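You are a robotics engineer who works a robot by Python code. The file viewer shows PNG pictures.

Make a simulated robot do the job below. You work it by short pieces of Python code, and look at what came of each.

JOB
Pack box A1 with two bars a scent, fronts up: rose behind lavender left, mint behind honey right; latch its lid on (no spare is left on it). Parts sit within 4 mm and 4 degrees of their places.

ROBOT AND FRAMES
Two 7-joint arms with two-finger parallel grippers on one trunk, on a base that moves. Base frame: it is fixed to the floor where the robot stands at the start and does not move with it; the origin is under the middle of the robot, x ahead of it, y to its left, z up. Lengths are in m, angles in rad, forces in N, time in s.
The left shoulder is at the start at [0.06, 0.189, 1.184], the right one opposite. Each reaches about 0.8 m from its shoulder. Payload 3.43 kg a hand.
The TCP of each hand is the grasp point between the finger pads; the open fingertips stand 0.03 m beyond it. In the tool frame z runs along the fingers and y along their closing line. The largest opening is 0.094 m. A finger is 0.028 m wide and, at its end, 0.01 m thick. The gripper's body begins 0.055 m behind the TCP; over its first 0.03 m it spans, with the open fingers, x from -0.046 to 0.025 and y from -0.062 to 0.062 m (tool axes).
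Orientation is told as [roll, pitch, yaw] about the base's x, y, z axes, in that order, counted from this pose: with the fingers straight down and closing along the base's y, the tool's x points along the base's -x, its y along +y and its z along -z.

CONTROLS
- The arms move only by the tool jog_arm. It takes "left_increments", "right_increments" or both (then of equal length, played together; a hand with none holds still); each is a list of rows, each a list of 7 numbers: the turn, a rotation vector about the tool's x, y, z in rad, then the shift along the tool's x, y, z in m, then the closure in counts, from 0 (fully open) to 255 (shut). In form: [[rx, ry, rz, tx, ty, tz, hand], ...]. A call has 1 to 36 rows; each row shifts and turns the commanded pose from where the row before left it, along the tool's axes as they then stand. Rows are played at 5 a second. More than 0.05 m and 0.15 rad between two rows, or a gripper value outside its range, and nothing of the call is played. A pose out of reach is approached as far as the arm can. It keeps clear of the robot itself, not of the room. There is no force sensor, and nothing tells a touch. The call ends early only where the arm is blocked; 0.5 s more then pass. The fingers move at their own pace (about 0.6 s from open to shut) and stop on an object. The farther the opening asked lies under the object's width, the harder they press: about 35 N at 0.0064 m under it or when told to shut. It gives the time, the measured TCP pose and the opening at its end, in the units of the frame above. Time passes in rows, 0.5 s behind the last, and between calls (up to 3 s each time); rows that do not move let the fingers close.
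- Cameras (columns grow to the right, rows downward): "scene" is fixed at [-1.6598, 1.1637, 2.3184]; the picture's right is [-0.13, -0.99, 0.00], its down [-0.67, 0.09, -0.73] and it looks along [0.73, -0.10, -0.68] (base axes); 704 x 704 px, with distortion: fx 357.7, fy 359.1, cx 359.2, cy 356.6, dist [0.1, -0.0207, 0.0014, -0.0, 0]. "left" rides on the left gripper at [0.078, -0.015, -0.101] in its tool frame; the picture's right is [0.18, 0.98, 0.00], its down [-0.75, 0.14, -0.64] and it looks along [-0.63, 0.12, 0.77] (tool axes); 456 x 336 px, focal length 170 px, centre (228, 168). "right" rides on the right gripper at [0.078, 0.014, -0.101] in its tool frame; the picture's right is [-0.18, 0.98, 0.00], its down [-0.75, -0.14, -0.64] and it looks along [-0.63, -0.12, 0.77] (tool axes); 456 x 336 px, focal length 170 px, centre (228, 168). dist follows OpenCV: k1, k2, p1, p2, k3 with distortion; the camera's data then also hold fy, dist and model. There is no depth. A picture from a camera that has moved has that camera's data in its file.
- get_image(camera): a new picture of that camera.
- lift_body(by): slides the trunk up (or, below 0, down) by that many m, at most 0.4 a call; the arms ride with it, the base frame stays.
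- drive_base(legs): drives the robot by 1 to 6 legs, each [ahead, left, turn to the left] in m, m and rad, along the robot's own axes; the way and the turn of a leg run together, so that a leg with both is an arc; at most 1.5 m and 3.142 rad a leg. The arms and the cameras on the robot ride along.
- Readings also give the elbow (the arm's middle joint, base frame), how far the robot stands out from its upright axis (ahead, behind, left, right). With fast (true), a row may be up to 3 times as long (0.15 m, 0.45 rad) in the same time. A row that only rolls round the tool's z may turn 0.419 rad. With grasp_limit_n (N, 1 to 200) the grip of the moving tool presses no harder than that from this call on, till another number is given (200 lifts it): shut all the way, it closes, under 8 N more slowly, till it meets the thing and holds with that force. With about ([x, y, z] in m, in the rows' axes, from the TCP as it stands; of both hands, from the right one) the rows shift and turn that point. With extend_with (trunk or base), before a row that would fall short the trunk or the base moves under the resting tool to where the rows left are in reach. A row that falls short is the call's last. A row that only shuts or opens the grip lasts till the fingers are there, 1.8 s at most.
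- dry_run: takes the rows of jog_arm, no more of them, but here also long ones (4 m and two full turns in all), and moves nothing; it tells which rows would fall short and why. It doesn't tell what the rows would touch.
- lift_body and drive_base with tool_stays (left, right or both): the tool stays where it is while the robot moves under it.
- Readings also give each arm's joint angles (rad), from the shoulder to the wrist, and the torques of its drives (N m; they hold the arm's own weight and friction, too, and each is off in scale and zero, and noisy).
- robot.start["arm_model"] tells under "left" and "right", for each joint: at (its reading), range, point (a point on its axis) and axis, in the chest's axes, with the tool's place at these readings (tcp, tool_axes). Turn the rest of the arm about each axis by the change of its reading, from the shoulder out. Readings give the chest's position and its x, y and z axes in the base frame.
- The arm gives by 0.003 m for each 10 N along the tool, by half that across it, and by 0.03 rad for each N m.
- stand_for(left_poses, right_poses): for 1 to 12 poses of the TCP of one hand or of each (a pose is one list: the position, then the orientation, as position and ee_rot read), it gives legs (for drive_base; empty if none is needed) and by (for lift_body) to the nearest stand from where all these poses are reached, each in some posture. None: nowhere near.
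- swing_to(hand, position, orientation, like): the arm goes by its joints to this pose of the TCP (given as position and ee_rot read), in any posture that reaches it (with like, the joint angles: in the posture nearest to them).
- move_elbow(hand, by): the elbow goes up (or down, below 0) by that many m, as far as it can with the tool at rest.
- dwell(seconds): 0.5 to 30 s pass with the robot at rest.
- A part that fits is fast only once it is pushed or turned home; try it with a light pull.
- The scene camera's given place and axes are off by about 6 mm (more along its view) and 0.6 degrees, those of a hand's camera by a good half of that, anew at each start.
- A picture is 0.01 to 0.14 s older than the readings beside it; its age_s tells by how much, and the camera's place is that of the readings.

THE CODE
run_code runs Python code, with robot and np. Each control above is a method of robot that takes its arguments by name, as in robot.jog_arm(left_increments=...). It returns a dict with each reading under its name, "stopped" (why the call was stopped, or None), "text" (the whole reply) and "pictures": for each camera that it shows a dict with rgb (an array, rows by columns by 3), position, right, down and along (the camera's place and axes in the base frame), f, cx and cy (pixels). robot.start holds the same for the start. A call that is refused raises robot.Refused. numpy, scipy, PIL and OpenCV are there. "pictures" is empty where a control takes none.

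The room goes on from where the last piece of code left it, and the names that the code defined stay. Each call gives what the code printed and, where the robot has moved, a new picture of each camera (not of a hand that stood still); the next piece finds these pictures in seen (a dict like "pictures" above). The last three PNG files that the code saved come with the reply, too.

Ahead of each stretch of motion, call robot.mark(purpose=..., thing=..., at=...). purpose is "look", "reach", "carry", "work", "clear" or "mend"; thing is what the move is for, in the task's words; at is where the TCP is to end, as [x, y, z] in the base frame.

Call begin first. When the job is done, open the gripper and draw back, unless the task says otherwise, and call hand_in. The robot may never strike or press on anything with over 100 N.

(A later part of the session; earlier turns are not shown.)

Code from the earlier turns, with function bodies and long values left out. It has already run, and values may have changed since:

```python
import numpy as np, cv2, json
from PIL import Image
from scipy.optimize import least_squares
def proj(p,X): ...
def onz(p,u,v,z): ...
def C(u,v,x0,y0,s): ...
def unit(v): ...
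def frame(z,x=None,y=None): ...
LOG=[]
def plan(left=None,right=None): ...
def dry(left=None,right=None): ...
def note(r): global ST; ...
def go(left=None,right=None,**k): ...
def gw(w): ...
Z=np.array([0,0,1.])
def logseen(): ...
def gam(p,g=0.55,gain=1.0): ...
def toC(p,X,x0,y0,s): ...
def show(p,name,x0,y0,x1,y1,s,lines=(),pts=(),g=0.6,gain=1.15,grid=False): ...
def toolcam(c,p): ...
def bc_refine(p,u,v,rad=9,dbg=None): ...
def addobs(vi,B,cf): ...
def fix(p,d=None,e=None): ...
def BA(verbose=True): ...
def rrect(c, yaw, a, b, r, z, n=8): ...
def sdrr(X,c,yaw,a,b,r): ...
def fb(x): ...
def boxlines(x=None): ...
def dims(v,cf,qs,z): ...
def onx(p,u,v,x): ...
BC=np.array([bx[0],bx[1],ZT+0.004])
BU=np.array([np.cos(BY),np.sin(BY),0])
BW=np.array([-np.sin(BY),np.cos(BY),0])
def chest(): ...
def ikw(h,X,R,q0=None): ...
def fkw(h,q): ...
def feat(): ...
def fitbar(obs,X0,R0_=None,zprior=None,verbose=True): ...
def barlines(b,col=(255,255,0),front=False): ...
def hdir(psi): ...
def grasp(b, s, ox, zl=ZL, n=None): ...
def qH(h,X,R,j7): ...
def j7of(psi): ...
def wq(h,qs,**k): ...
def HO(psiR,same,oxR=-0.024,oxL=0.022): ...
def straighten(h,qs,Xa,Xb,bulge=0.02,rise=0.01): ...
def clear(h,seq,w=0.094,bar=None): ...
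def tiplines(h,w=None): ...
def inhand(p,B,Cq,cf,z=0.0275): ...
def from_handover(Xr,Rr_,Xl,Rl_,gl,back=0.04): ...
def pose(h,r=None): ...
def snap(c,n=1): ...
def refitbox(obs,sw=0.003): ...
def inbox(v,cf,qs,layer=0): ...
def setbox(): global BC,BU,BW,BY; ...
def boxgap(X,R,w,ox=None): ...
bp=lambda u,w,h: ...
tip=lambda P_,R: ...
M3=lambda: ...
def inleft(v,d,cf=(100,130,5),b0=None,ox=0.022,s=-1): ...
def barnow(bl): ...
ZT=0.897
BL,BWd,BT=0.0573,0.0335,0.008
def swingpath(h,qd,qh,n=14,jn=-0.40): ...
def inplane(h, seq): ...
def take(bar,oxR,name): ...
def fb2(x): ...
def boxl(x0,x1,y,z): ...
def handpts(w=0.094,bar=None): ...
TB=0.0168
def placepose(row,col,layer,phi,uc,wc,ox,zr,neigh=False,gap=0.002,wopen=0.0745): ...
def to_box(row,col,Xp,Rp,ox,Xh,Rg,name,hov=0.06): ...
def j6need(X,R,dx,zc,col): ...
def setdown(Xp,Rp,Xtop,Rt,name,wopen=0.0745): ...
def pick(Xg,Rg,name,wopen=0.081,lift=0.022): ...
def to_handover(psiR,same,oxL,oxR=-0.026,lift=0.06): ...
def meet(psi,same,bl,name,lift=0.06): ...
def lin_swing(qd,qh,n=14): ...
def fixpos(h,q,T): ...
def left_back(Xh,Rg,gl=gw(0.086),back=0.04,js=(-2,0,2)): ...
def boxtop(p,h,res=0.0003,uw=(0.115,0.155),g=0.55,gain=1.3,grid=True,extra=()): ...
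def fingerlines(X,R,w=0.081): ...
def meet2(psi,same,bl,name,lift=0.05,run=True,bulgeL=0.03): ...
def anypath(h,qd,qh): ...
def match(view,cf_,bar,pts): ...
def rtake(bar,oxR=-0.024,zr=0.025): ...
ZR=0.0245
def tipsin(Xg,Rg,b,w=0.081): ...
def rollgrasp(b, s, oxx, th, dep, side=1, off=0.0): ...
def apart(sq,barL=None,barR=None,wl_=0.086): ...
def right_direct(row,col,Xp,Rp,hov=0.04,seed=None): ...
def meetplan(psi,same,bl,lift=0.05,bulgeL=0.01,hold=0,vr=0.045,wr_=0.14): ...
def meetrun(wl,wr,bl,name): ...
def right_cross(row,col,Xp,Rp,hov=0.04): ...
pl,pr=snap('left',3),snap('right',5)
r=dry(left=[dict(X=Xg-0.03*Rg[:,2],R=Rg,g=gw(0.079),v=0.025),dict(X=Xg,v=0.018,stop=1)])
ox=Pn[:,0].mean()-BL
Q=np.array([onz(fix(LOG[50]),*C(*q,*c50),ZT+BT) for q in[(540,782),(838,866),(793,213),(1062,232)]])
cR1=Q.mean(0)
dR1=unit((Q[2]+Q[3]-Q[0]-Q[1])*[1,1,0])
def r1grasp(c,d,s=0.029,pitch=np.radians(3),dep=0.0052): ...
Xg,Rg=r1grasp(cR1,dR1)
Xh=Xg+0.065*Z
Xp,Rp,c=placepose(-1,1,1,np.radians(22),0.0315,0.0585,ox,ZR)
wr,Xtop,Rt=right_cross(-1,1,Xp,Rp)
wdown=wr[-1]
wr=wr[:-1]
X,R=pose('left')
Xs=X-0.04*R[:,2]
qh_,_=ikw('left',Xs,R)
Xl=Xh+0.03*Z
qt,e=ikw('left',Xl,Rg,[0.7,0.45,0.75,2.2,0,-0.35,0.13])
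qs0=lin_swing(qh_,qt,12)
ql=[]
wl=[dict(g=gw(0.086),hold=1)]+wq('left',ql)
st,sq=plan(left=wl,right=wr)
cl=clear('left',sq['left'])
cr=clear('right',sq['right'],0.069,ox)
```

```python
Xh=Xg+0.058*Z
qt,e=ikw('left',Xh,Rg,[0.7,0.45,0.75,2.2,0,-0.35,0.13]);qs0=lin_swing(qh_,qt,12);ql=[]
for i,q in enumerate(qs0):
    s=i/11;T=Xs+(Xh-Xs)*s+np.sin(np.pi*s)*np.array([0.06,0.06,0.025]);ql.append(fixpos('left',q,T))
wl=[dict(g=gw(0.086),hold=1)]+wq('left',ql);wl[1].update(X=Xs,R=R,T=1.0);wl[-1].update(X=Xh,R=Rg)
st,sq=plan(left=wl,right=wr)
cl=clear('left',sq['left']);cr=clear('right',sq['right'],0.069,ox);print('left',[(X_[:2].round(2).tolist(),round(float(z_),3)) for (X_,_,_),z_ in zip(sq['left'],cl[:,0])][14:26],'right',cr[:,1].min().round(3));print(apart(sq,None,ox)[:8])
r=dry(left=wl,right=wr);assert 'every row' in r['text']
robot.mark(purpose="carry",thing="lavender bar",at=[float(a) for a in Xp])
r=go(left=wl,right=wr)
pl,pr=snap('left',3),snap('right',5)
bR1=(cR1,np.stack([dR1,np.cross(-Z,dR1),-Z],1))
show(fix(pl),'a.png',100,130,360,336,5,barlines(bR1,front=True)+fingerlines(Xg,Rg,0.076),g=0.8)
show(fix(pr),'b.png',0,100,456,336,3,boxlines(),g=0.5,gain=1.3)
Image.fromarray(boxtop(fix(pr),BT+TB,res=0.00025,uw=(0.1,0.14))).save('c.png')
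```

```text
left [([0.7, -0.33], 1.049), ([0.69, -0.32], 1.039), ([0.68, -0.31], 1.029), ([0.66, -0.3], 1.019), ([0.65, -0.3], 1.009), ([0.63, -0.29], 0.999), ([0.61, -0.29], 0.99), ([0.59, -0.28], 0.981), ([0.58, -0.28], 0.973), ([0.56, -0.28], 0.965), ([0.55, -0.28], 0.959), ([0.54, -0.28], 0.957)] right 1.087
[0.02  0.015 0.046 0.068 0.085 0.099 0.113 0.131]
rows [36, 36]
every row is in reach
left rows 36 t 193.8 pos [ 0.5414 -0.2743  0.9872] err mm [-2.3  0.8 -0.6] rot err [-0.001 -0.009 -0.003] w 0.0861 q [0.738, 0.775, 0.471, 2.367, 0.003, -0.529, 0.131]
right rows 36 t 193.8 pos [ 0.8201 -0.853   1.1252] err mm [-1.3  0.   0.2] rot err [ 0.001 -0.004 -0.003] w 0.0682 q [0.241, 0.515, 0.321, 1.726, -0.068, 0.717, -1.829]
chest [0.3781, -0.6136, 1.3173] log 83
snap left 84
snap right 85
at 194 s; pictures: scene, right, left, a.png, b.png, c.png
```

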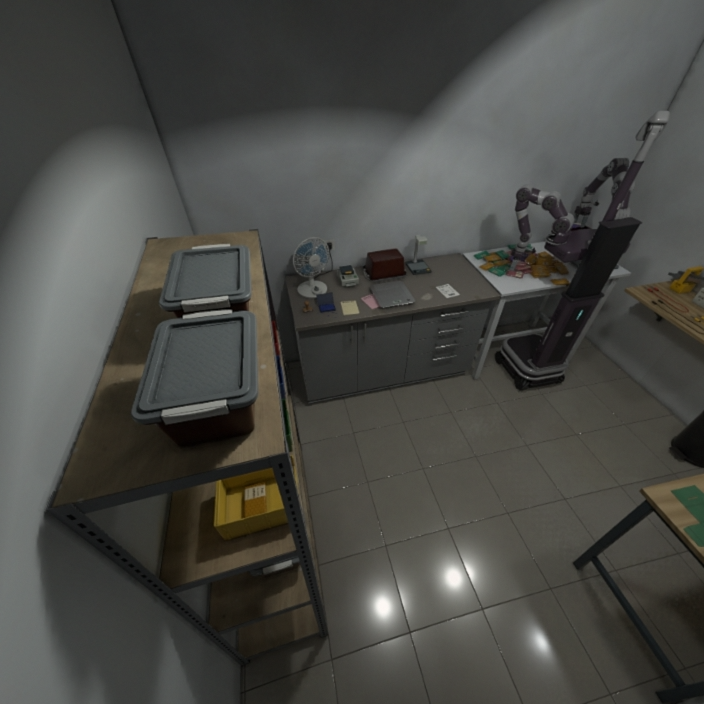

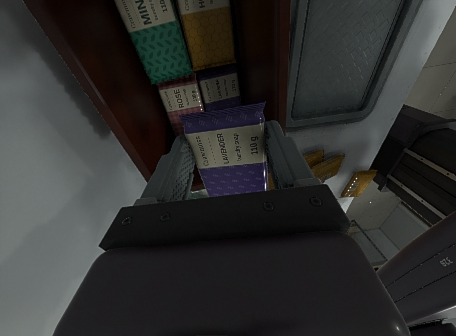

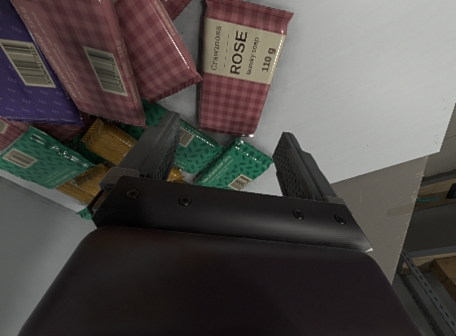

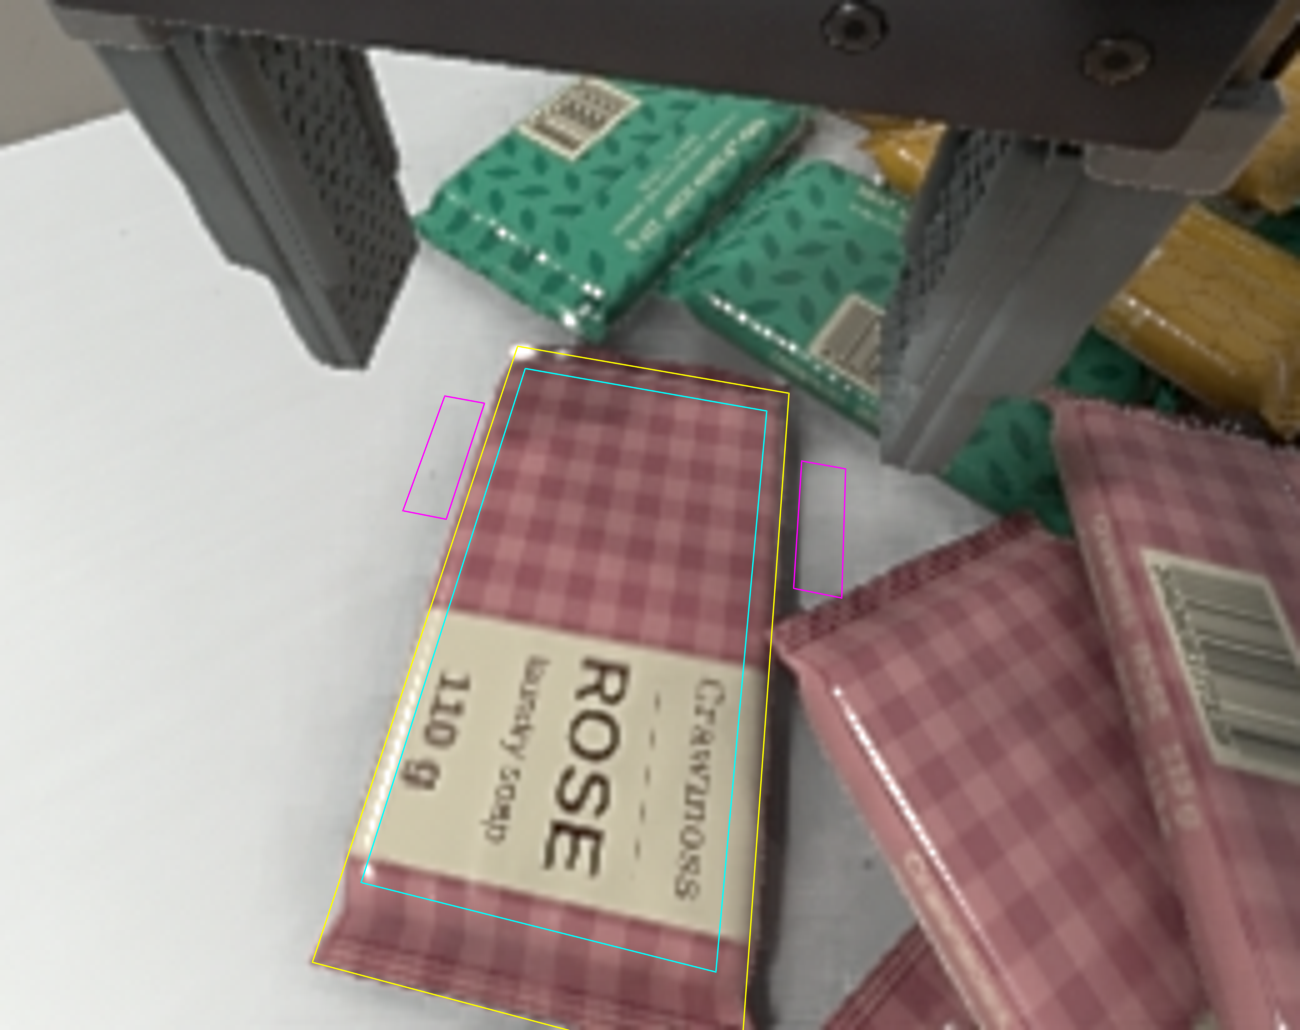

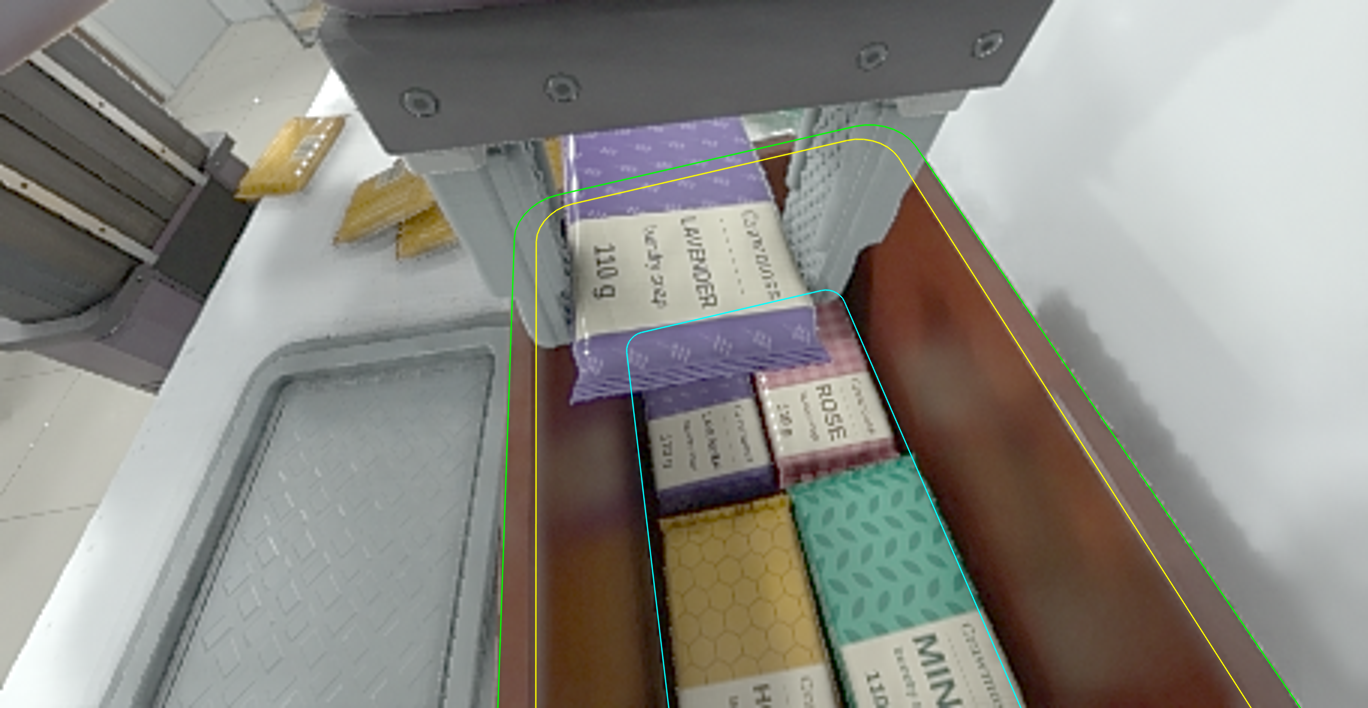

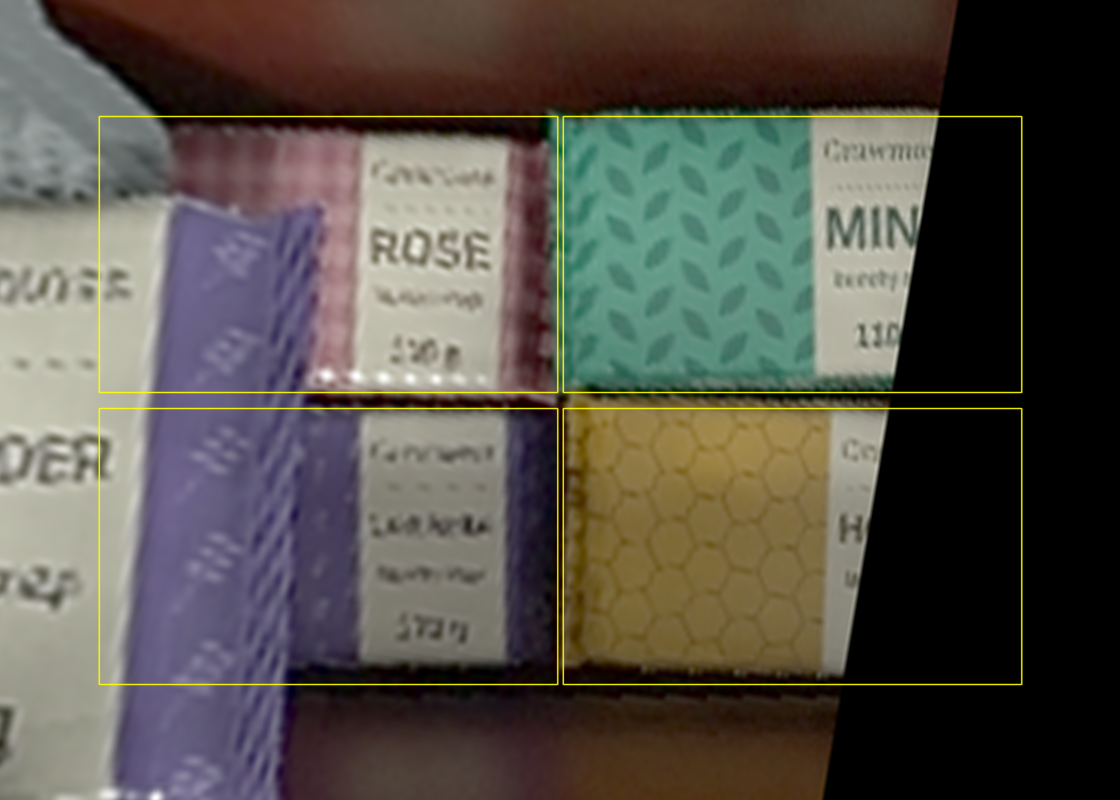

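```python
w=[wdown,dict(X=Xp,R=Rp,v=0.018,stop=1)]
st,sq=plan(right=w);print([boxgap(X,R,0.069,ox) for X,R,g in sq['right']])
r=dry(right=w);assert 'every row' in r['text']
robot.mark(purpose="carry",thing="lavender bar",at=[float(a) for a in Xp])
r=go(right=w)
p0=snap('right',2);e=(pose('right')[0]-Xp)@M3()*1000;print('at',e.round(1));assert np.abs(e).max()<2.5
robot.mark(purpose="clear",thing="lavender bar",at=[float(a) for a in Xtop])
r=go(right=[dict(g=gw(0.0745),hold=2)])
p1=snap('right',4)
show(fix(p0),'a.png',60,100,400,336,4,boxlines(),g=0.5,gain=1.3)
show(fix(p1),'b.png',60,100,400,336,4,boxlines(),g=0.5,gain=1.3)
Image.fromarray(boxtop(fix(p1),BT+TB,res=0.00025,uw=(0.1,0.14))).save('c.png')
```

```text
[[None, None], [None, None], [[74.4, 81.5, 119.2], [84.7, 14.0, 119.4]], [[18.0, 78.0, 87.8], [25.9, 10.5, 88.7]], [[14.4, 74.9, 60.2], [22.0, 7.4, 61.5]], [[11.0, 51.6, 40.5], [18.6, 5.2, 42.0]], [[8.0, 49.8, 25.2], [15.6, 3.3, 26.7]], [[7.0, 49.1, 19.8], [14.6, 2.7, 21.3]]]
rows [8]
every row is in reach
right rows 8 t 195.7 pos [ 0.819  -0.8536  0.9649] err mm [-0.1 -0.1 -0.4] rot err [ 0.003 -0.001  0.   ] w 0.0682 q [0.213, 1.052, 0.339, 1.342, -0.145, 0.78, -1.735]
chest [0.3786, -0.6135, 1.3173] log 85
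snap right 86
at [ 0.4 -0.1 -0.7]
right rows 2 t 196.5 pos [ 0.8189 -0.8538  0.9654] err mm [-0.6 -0.3  0.8] rot err [-0.     0.001 -0.001] w 0.0739 q [0.213, 1.052, 0.339, 1.342, -0.145, 0.782, -1.737]
chest [0.3786, -0.6134, 1.3173] log 86
snap right 87
at 197 s; pictures: scene, right, a.png, b.png, c.png
```

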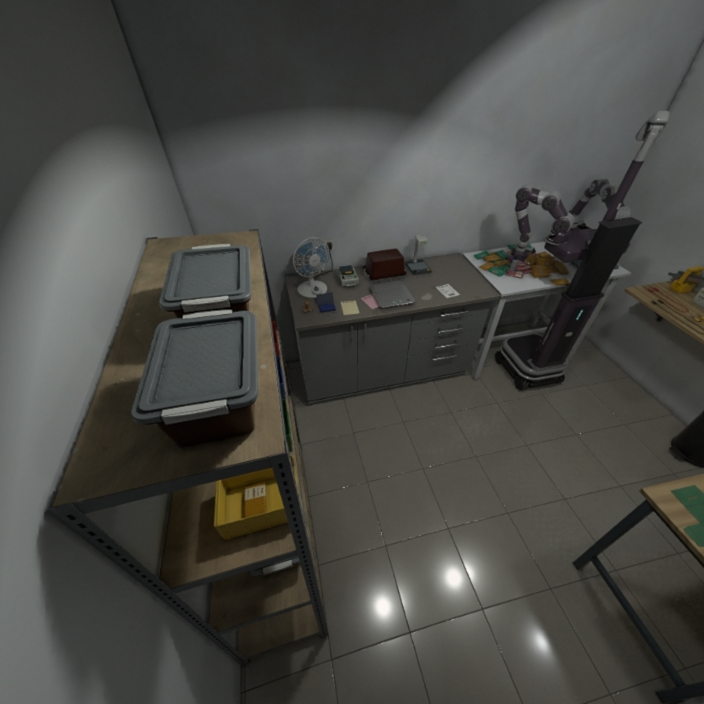

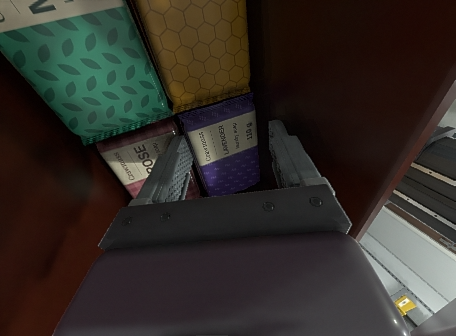

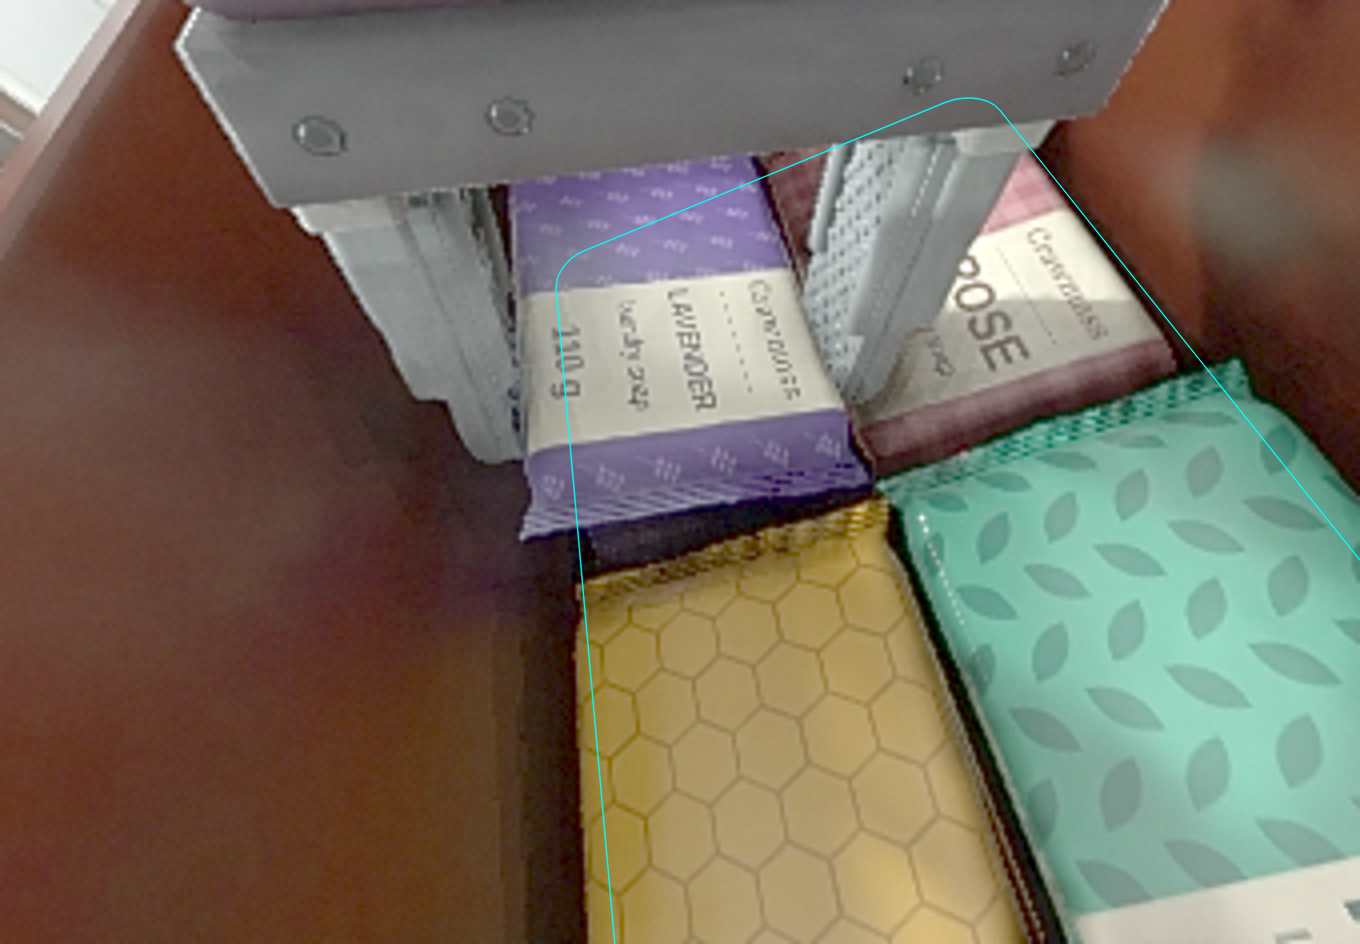

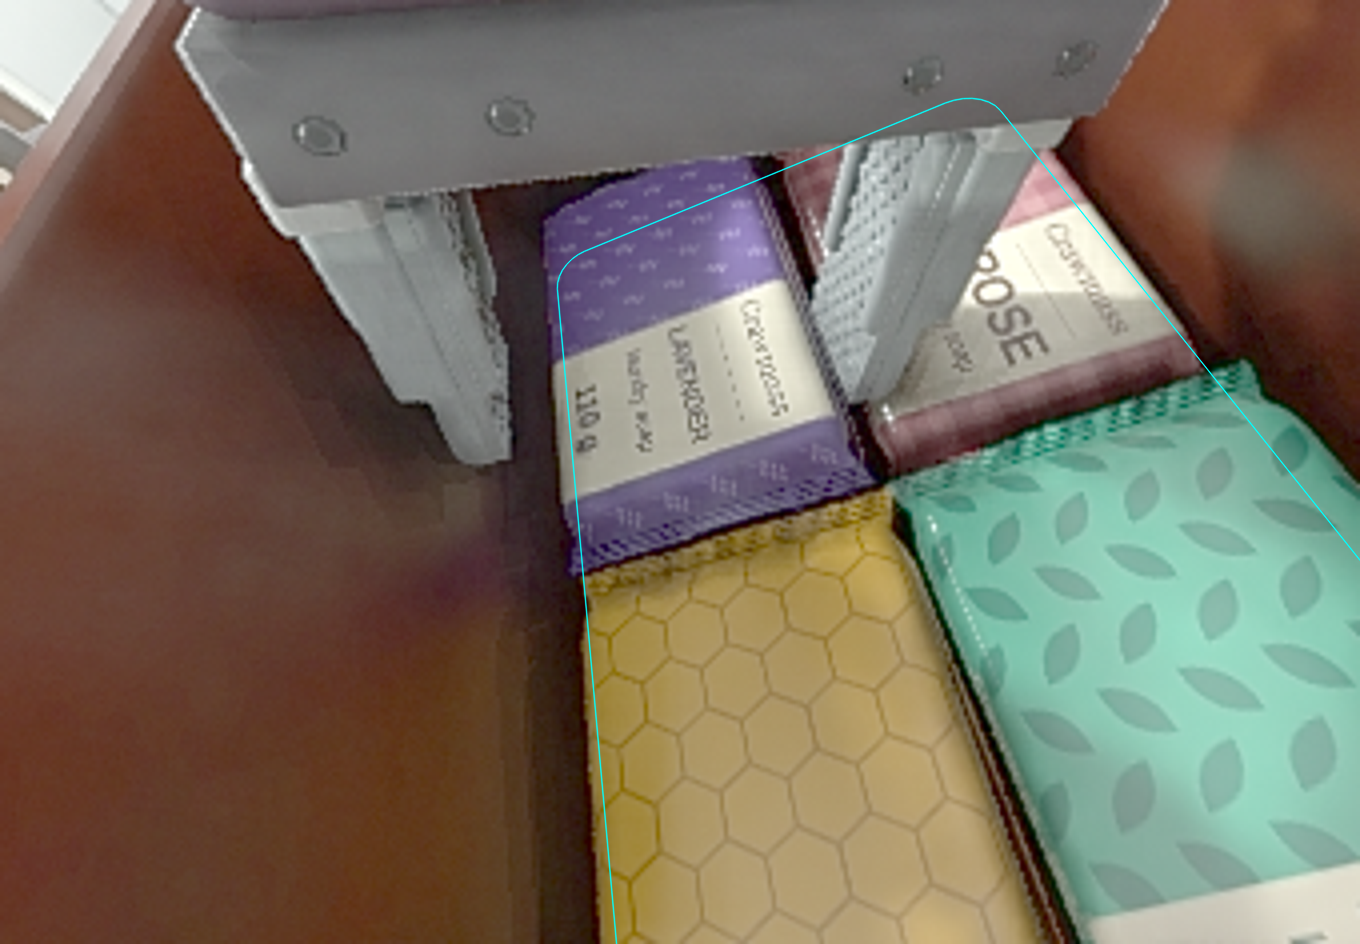

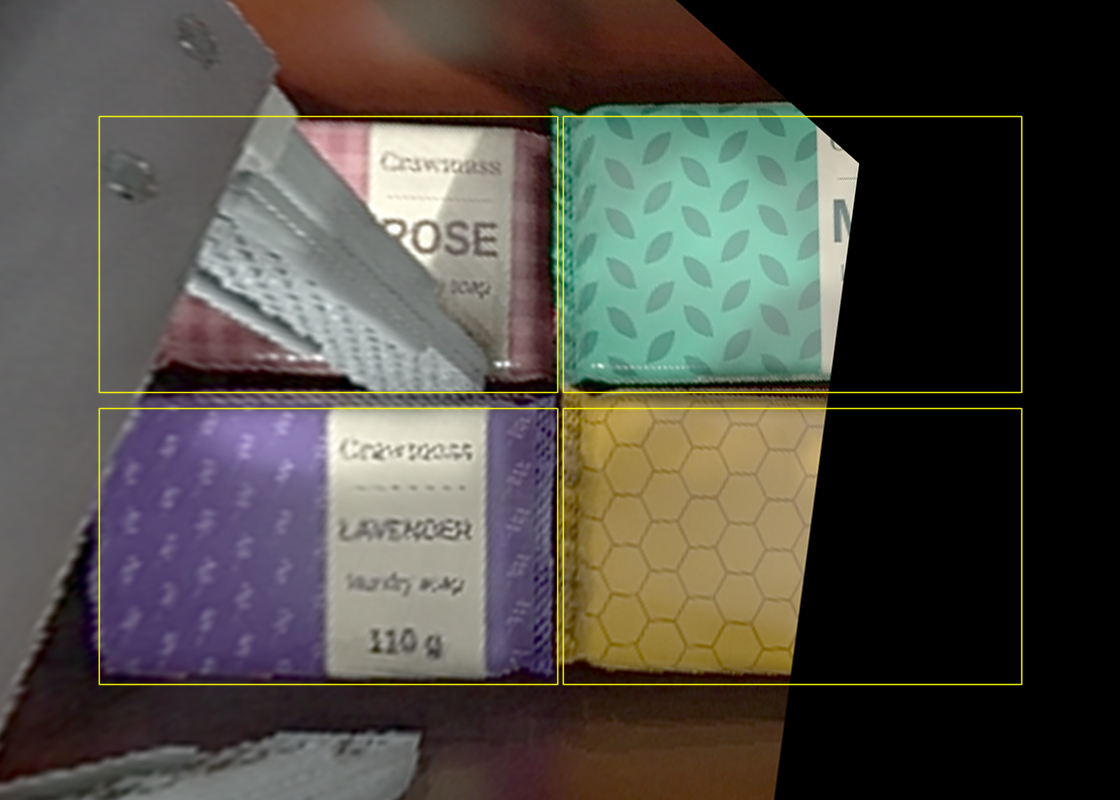

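```python
im=LOG[49]['rgb']
Image.fromarray(np.ascontiguousarray(gam(LOG[49],0.7,1.2)['rgb'][230:440,125:275])).resize((900,1260),Image.LANCZOS).save('a.png')
for i in(3,4,5,10,19,39,48,54,61,70,79,85):
    q=LOG[i];print(i,q['cam'],q['position'].round(3),q['along'].round(2),(np.array([456,336])-proj(fix(q),np.array([[0.591,-0.911,0.91]]))[0]).round(0))
show(fix(LOG[5]),'b.png',0,100,456,336,3,g=0.7)
show(fix(LOG[10]),'c.png',0,0,456,336,3,g=0.7)
```

```text
3 right [ 0.329 -0.97   1.38 ] [ 0.64 -0.05 -0.77] [203. 201.]
4 left [ 0.657 -0.561  1.381] [ 0.61  0.19 -0.77] [440. 460.]
5 right [ 0.467 -1.021  1.381] [ 0.64 -0.05 -0.77] [182. 250.]
10 left [ 0.768 -0.446  1.088] [-0.41 -0.81  0.42] [354. 282.]
19 right [ 0.829 -0.841  1.214] [ 0.21 -0.6  -0.77] [457. 224.]
39 right [ 0.834 -0.928  1.226] [-0.11  0.62 -0.78] [112. 287.]
48 right [ 0.848 -0.839  1.223] [-0.12 -0.66 -0.74] [340. 264.]
54 left [ 0.711 -0.453  1.304] [ 0.18 -0.75 -0.63] [160. 172.]
61 right [ 0.804 -0.933  1.212] [ 0.3   0.7  -0.65] [-123.  301.]
70 right [ 0.817 -0.843  1.222] [ 0.32 -0.59 -0.75] [500. 216.]
79 right [ 0.848 -0.836  1.224] [-0.11 -0.66 -0.74] [340. 262.]
85 right [ 0.836 -0.928  1.228] [-0.11  0.62 -0.78] [111. 288.]
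at 197 s; pictures: a.png, b.png, c.png
```

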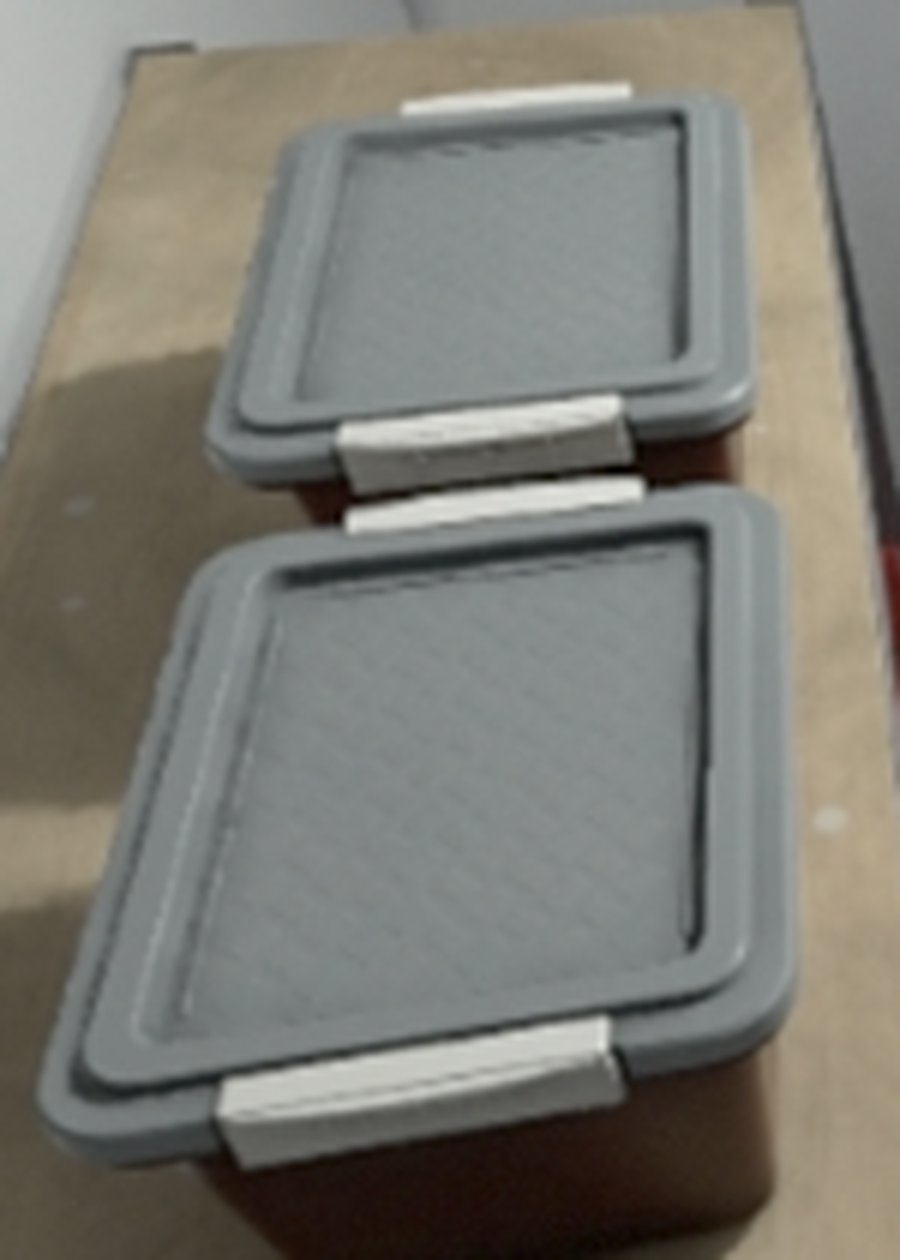

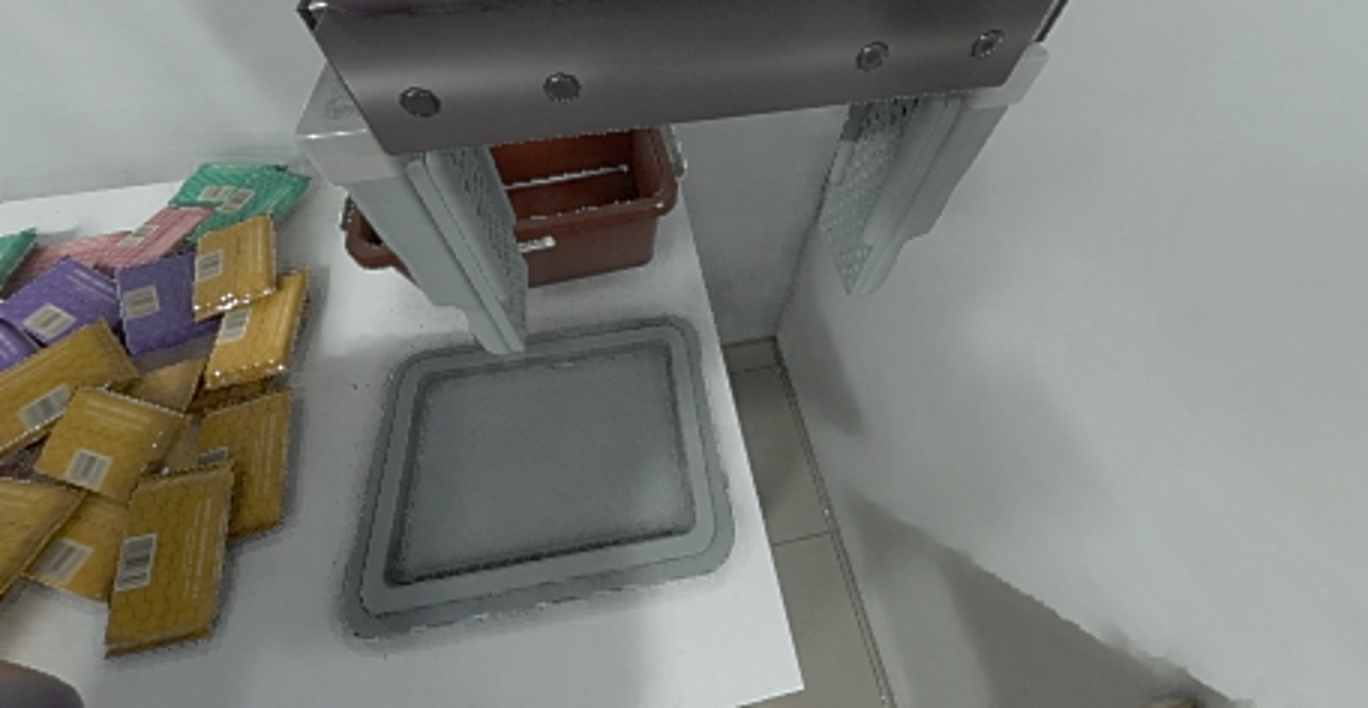

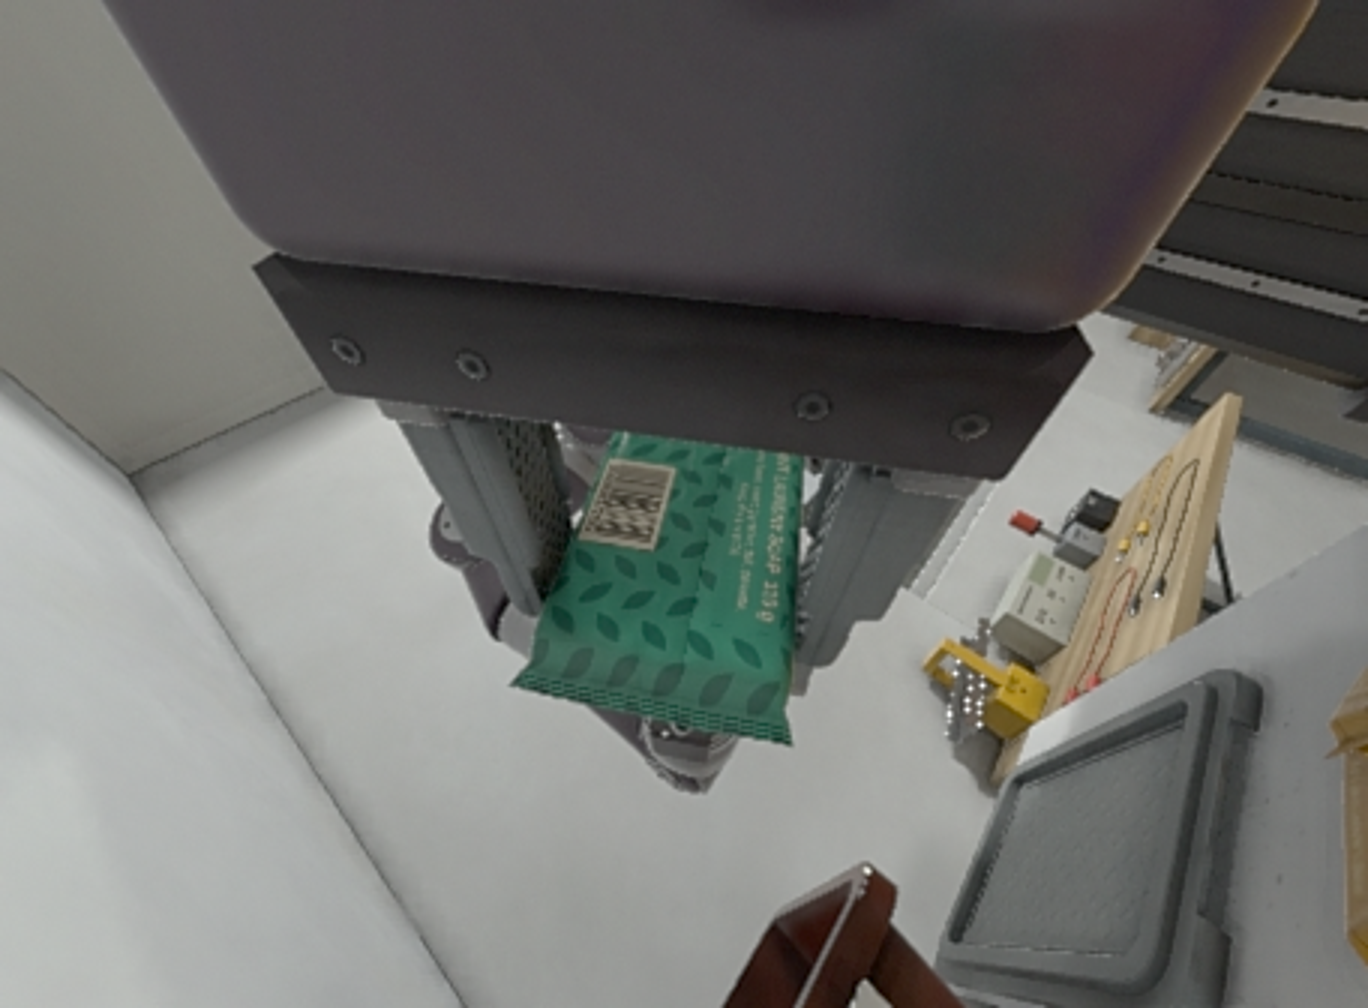

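```python
c10=(300,210,9);show(fix(LOG[10]),'a.png',300,210,440,336,9,g=0.6,gain=1.3)
c85=(20,190,8);show(fix(LOG[85]),'b.png',20,190,190,336,8,g=0.8,gain=1.3)
c79=(270,170,8);show(fix(LOG[79]),'c.png',270,170,430,336,8,g=0.8,gain=1.3)
```

```text
at 197 s; pictures: a.png, b.png, c.png
```

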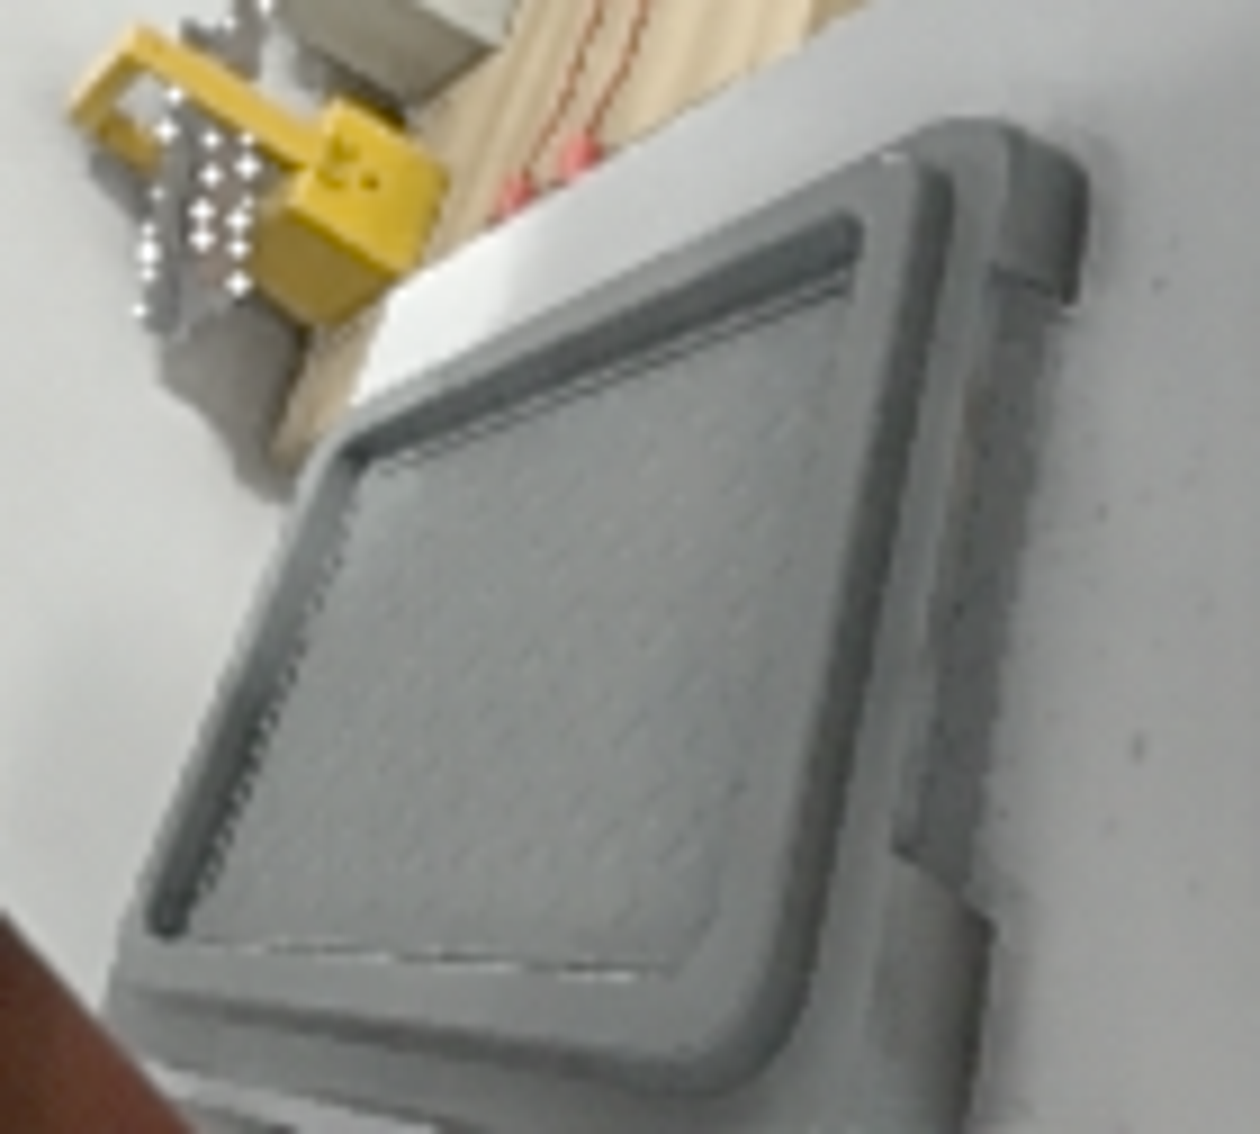

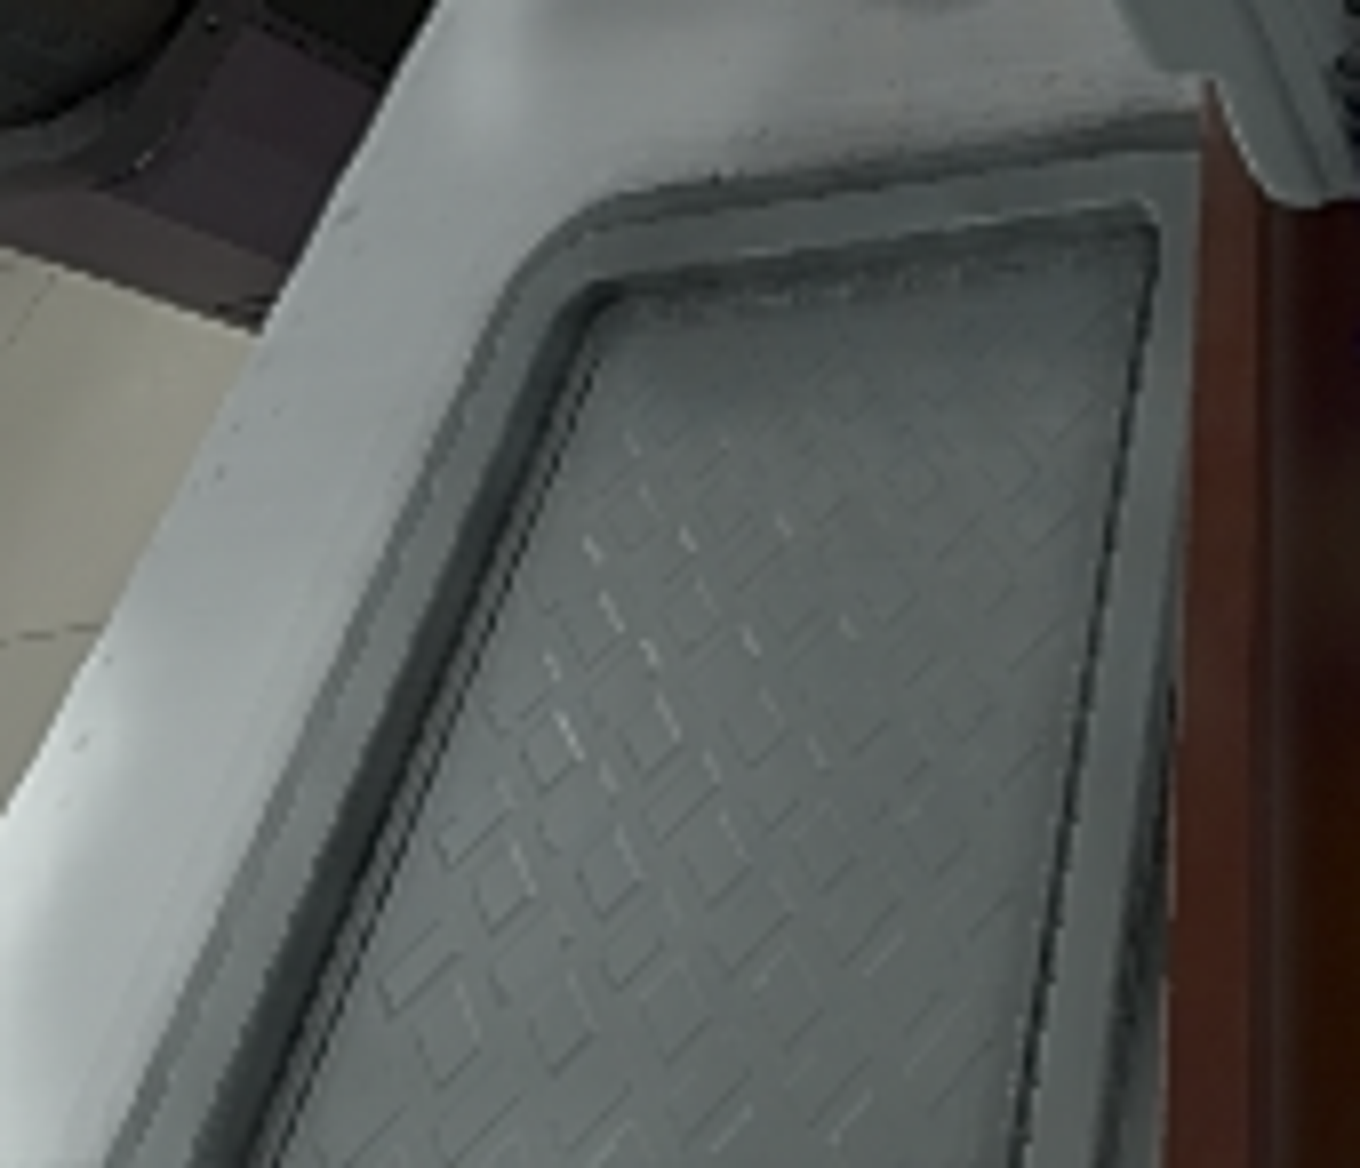

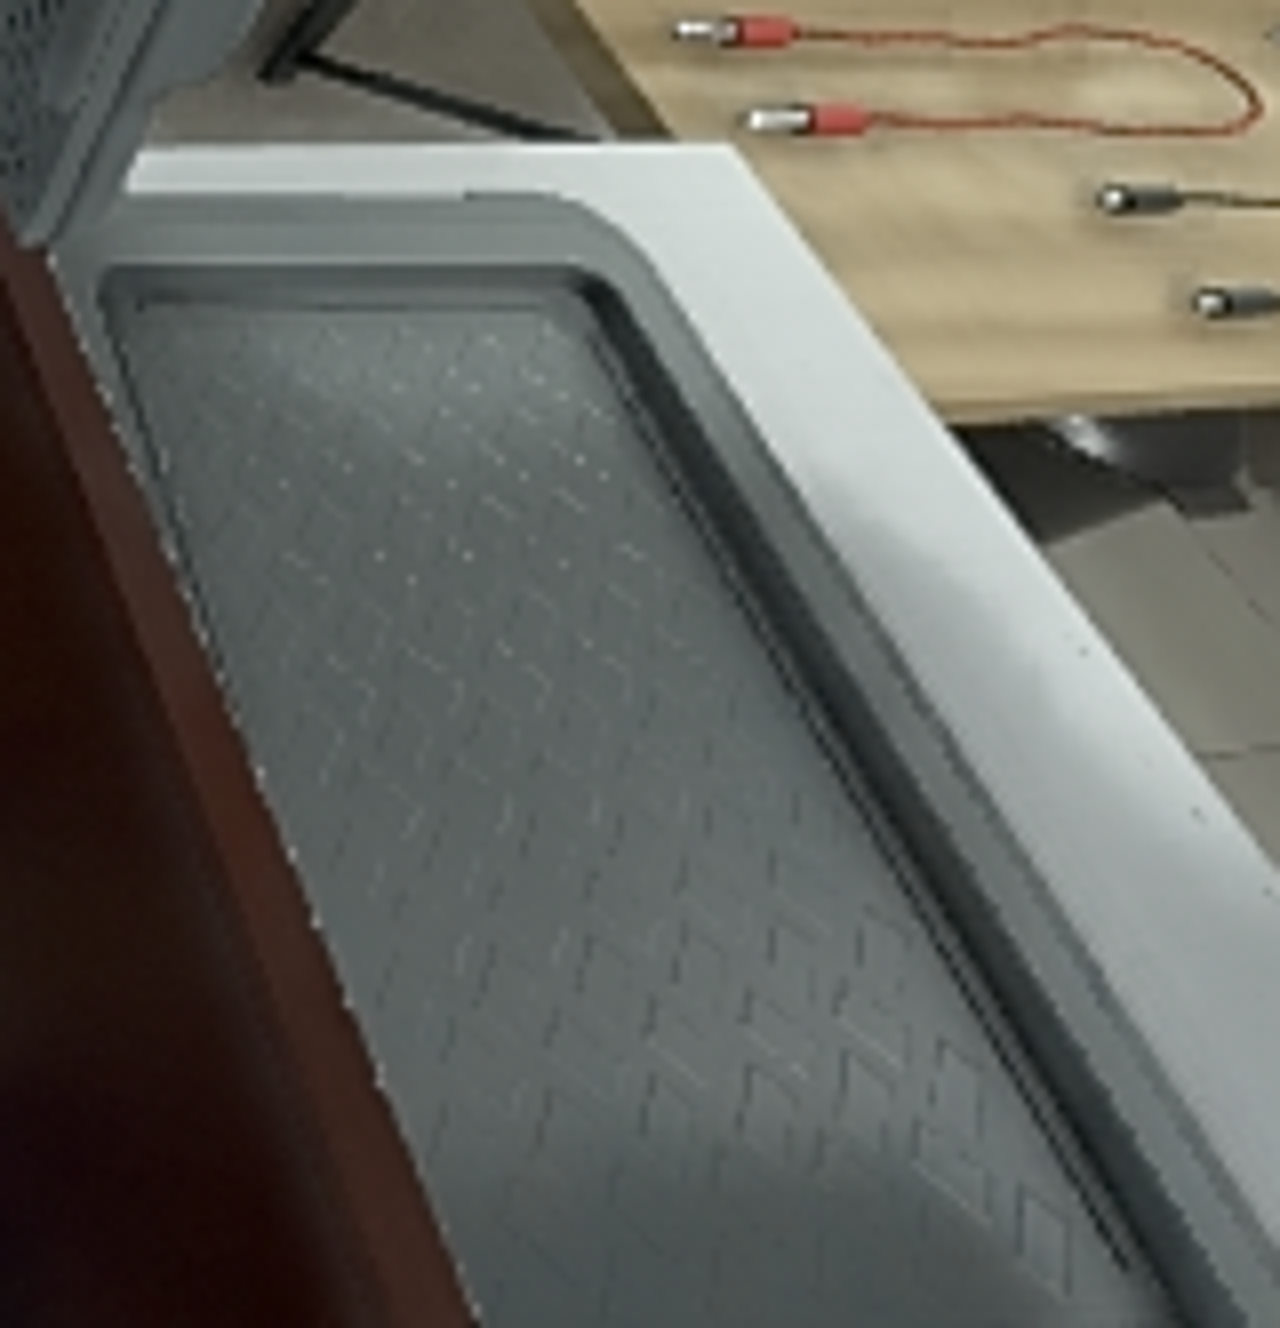

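```python
LP=[(10,c10,'skb',[(1078,300),(995,925),(975,1100)]),
(10,c10,'ft',[(1000,260),(895,862),(940,125)]),
(10,c10,'bob',[(905,500),(850,760),(828,860),(430,1058),(600,1085)]),
(10,c10,'bot',[(875,470),(815,770),(200,992),(430,1020),(600,1047)]),
(10,c10,'bit',[(820,222),(600,330),(360,436),(320,485),(240,690),(155,890),(200,943),(440,960),(640,975)]),
(10,c10,'bib',[(830,268),(600,370),(385,466),(345,505),(270,715),(195,900)]),
(85,c85,'bit',[(565,320),(400,690),(195,1150),(640,277),(880,240),(1110,208),(1157,260),(1100,690),(1028,1140)]),
(85,c85,'bib',[(595,330),(440,700),(240,1160)]),
(85,c85,'ft',[(495,305),(300,705),(100,1160),(650,188),(1180,112)]),
(85,c85,'bot',[(520,300),(335,690),(130,1160),(1095,1130),(750,198),(1100,152)]),
(79,c79,'bit',[(130,268),(550,266),(620,300),(900,745),(1240,1300)]),
(79,c79,'bib',[(140,288),(540,287),(595,315),(860,760),(1190,1310)]),
(79,c79,'ft',[(680,295),(965,760),(1275,1240),(500,192)])]
def lidring(x,k):
    cx,cy,yw,a,b,h1,h2,h3,d1,d2=x
    return dict(skb=(a,b,0.026,ZT),ft=(a-0.001,b-0.001,0.025,ZT+h1-0.0005),bob=(a-d1,b-d1,0.016,ZT+h1),bot=(a-d1-0.001,b-d1-0.001,0.015,ZT+h2-0.0003),bit=(a-d2+0.0005,b-d2+0.0005,0.005,ZT+h2-0.0003),bib=(a-d2,b-d2,0.004,ZT+h3))[k]
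def lidres(x,LP):
    res=[]
    for v,cf_,k,pts in LP:
        a,b,r,z=lidring(x,k);p=fix(LOG[v])
        res+=[sdrr(onz(p,*C(*q,*cf_),z),x[:2],x[2],a,b,r)/0.001 for q in pts]
    return np.array(res)
s=least_squares(lambda x:lidres(x,LP),[0.591,-0.911,0.085,0.1075,0.1475,0.016,0.024,0.016,0.012,0.026],loss='soft_l1',x_scale=0.001)
lid=s.x;print(lid.round(4),np.sqrt(np.diag(np.linalg.inv(s.jac.T@s.jac))).round(4),s.fun.round(1))
def lidlines(x,keys=('skb','ft','bob','bot','bit','bib'),dz=0):
    col=dict(skb=(255,0,0),ft=(0,255,0),bob=(0,128,255),bot=(255,255,0),bit=(255,0,255),bib=(0,255,255));out=[]
    for k in keys:
        a,b,r,z=lidring(x,k);out.append((rrect(x[:2],x[2],a,b,r,z+dz),col[k]))
    return out
show(fix(LOG[10]),'a.png',300,210,440,336,9,lidlines(lid),g=0.6,gain=1.3)
show(fix(LOG[85]),'b.png',20,190,190,336,8,lidlines(lid),g=0.8,gain=1.3)
show(fix(LOG[5]),'c.png',100,190,260,330,8,lidlines(lid,('ft','bot','bit')),g=0.8,gain=1.3)
```

```text
[ 0.591  -0.9115  0.0852  0.1083  0.1448  0.0145  0.0198  0.0106  0.0122  0.028 ] [0.0004 0.0005 0.003  0.0007 0.0006 0.0004 0.0003 0.0004 0.0009 0.0007] [-2.5 -2.6 -2.   1.7  0.6 -0.4  0.7 -0.8 -1.5 -0.2 -0.4  1.9  1.8 -2.3 -2.8 -2.   3.  -0.1  0.5 -0.1 -1.6  2.1  0.1 -0.   0.   2.4  0.4 -2.7  3.  -1.7  0.8
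 -3.  -0.5  1.8 -1.8 -0.9 -1.1  2.   3.7  2.6 -3.7 -2.2  0.7 -0.8  2.7  0.7  1.   0.6 -1.4  1.6  0.4  0.5  2.5  1.1 -0.2  0.2 -1.   2.5  3.3 -1.1 -1.4 -2.2
 -0.6  1.2  0.2 -2.4 -0.6  2.6]
at 197 s; pictures: a.png, b.png, c.png
```

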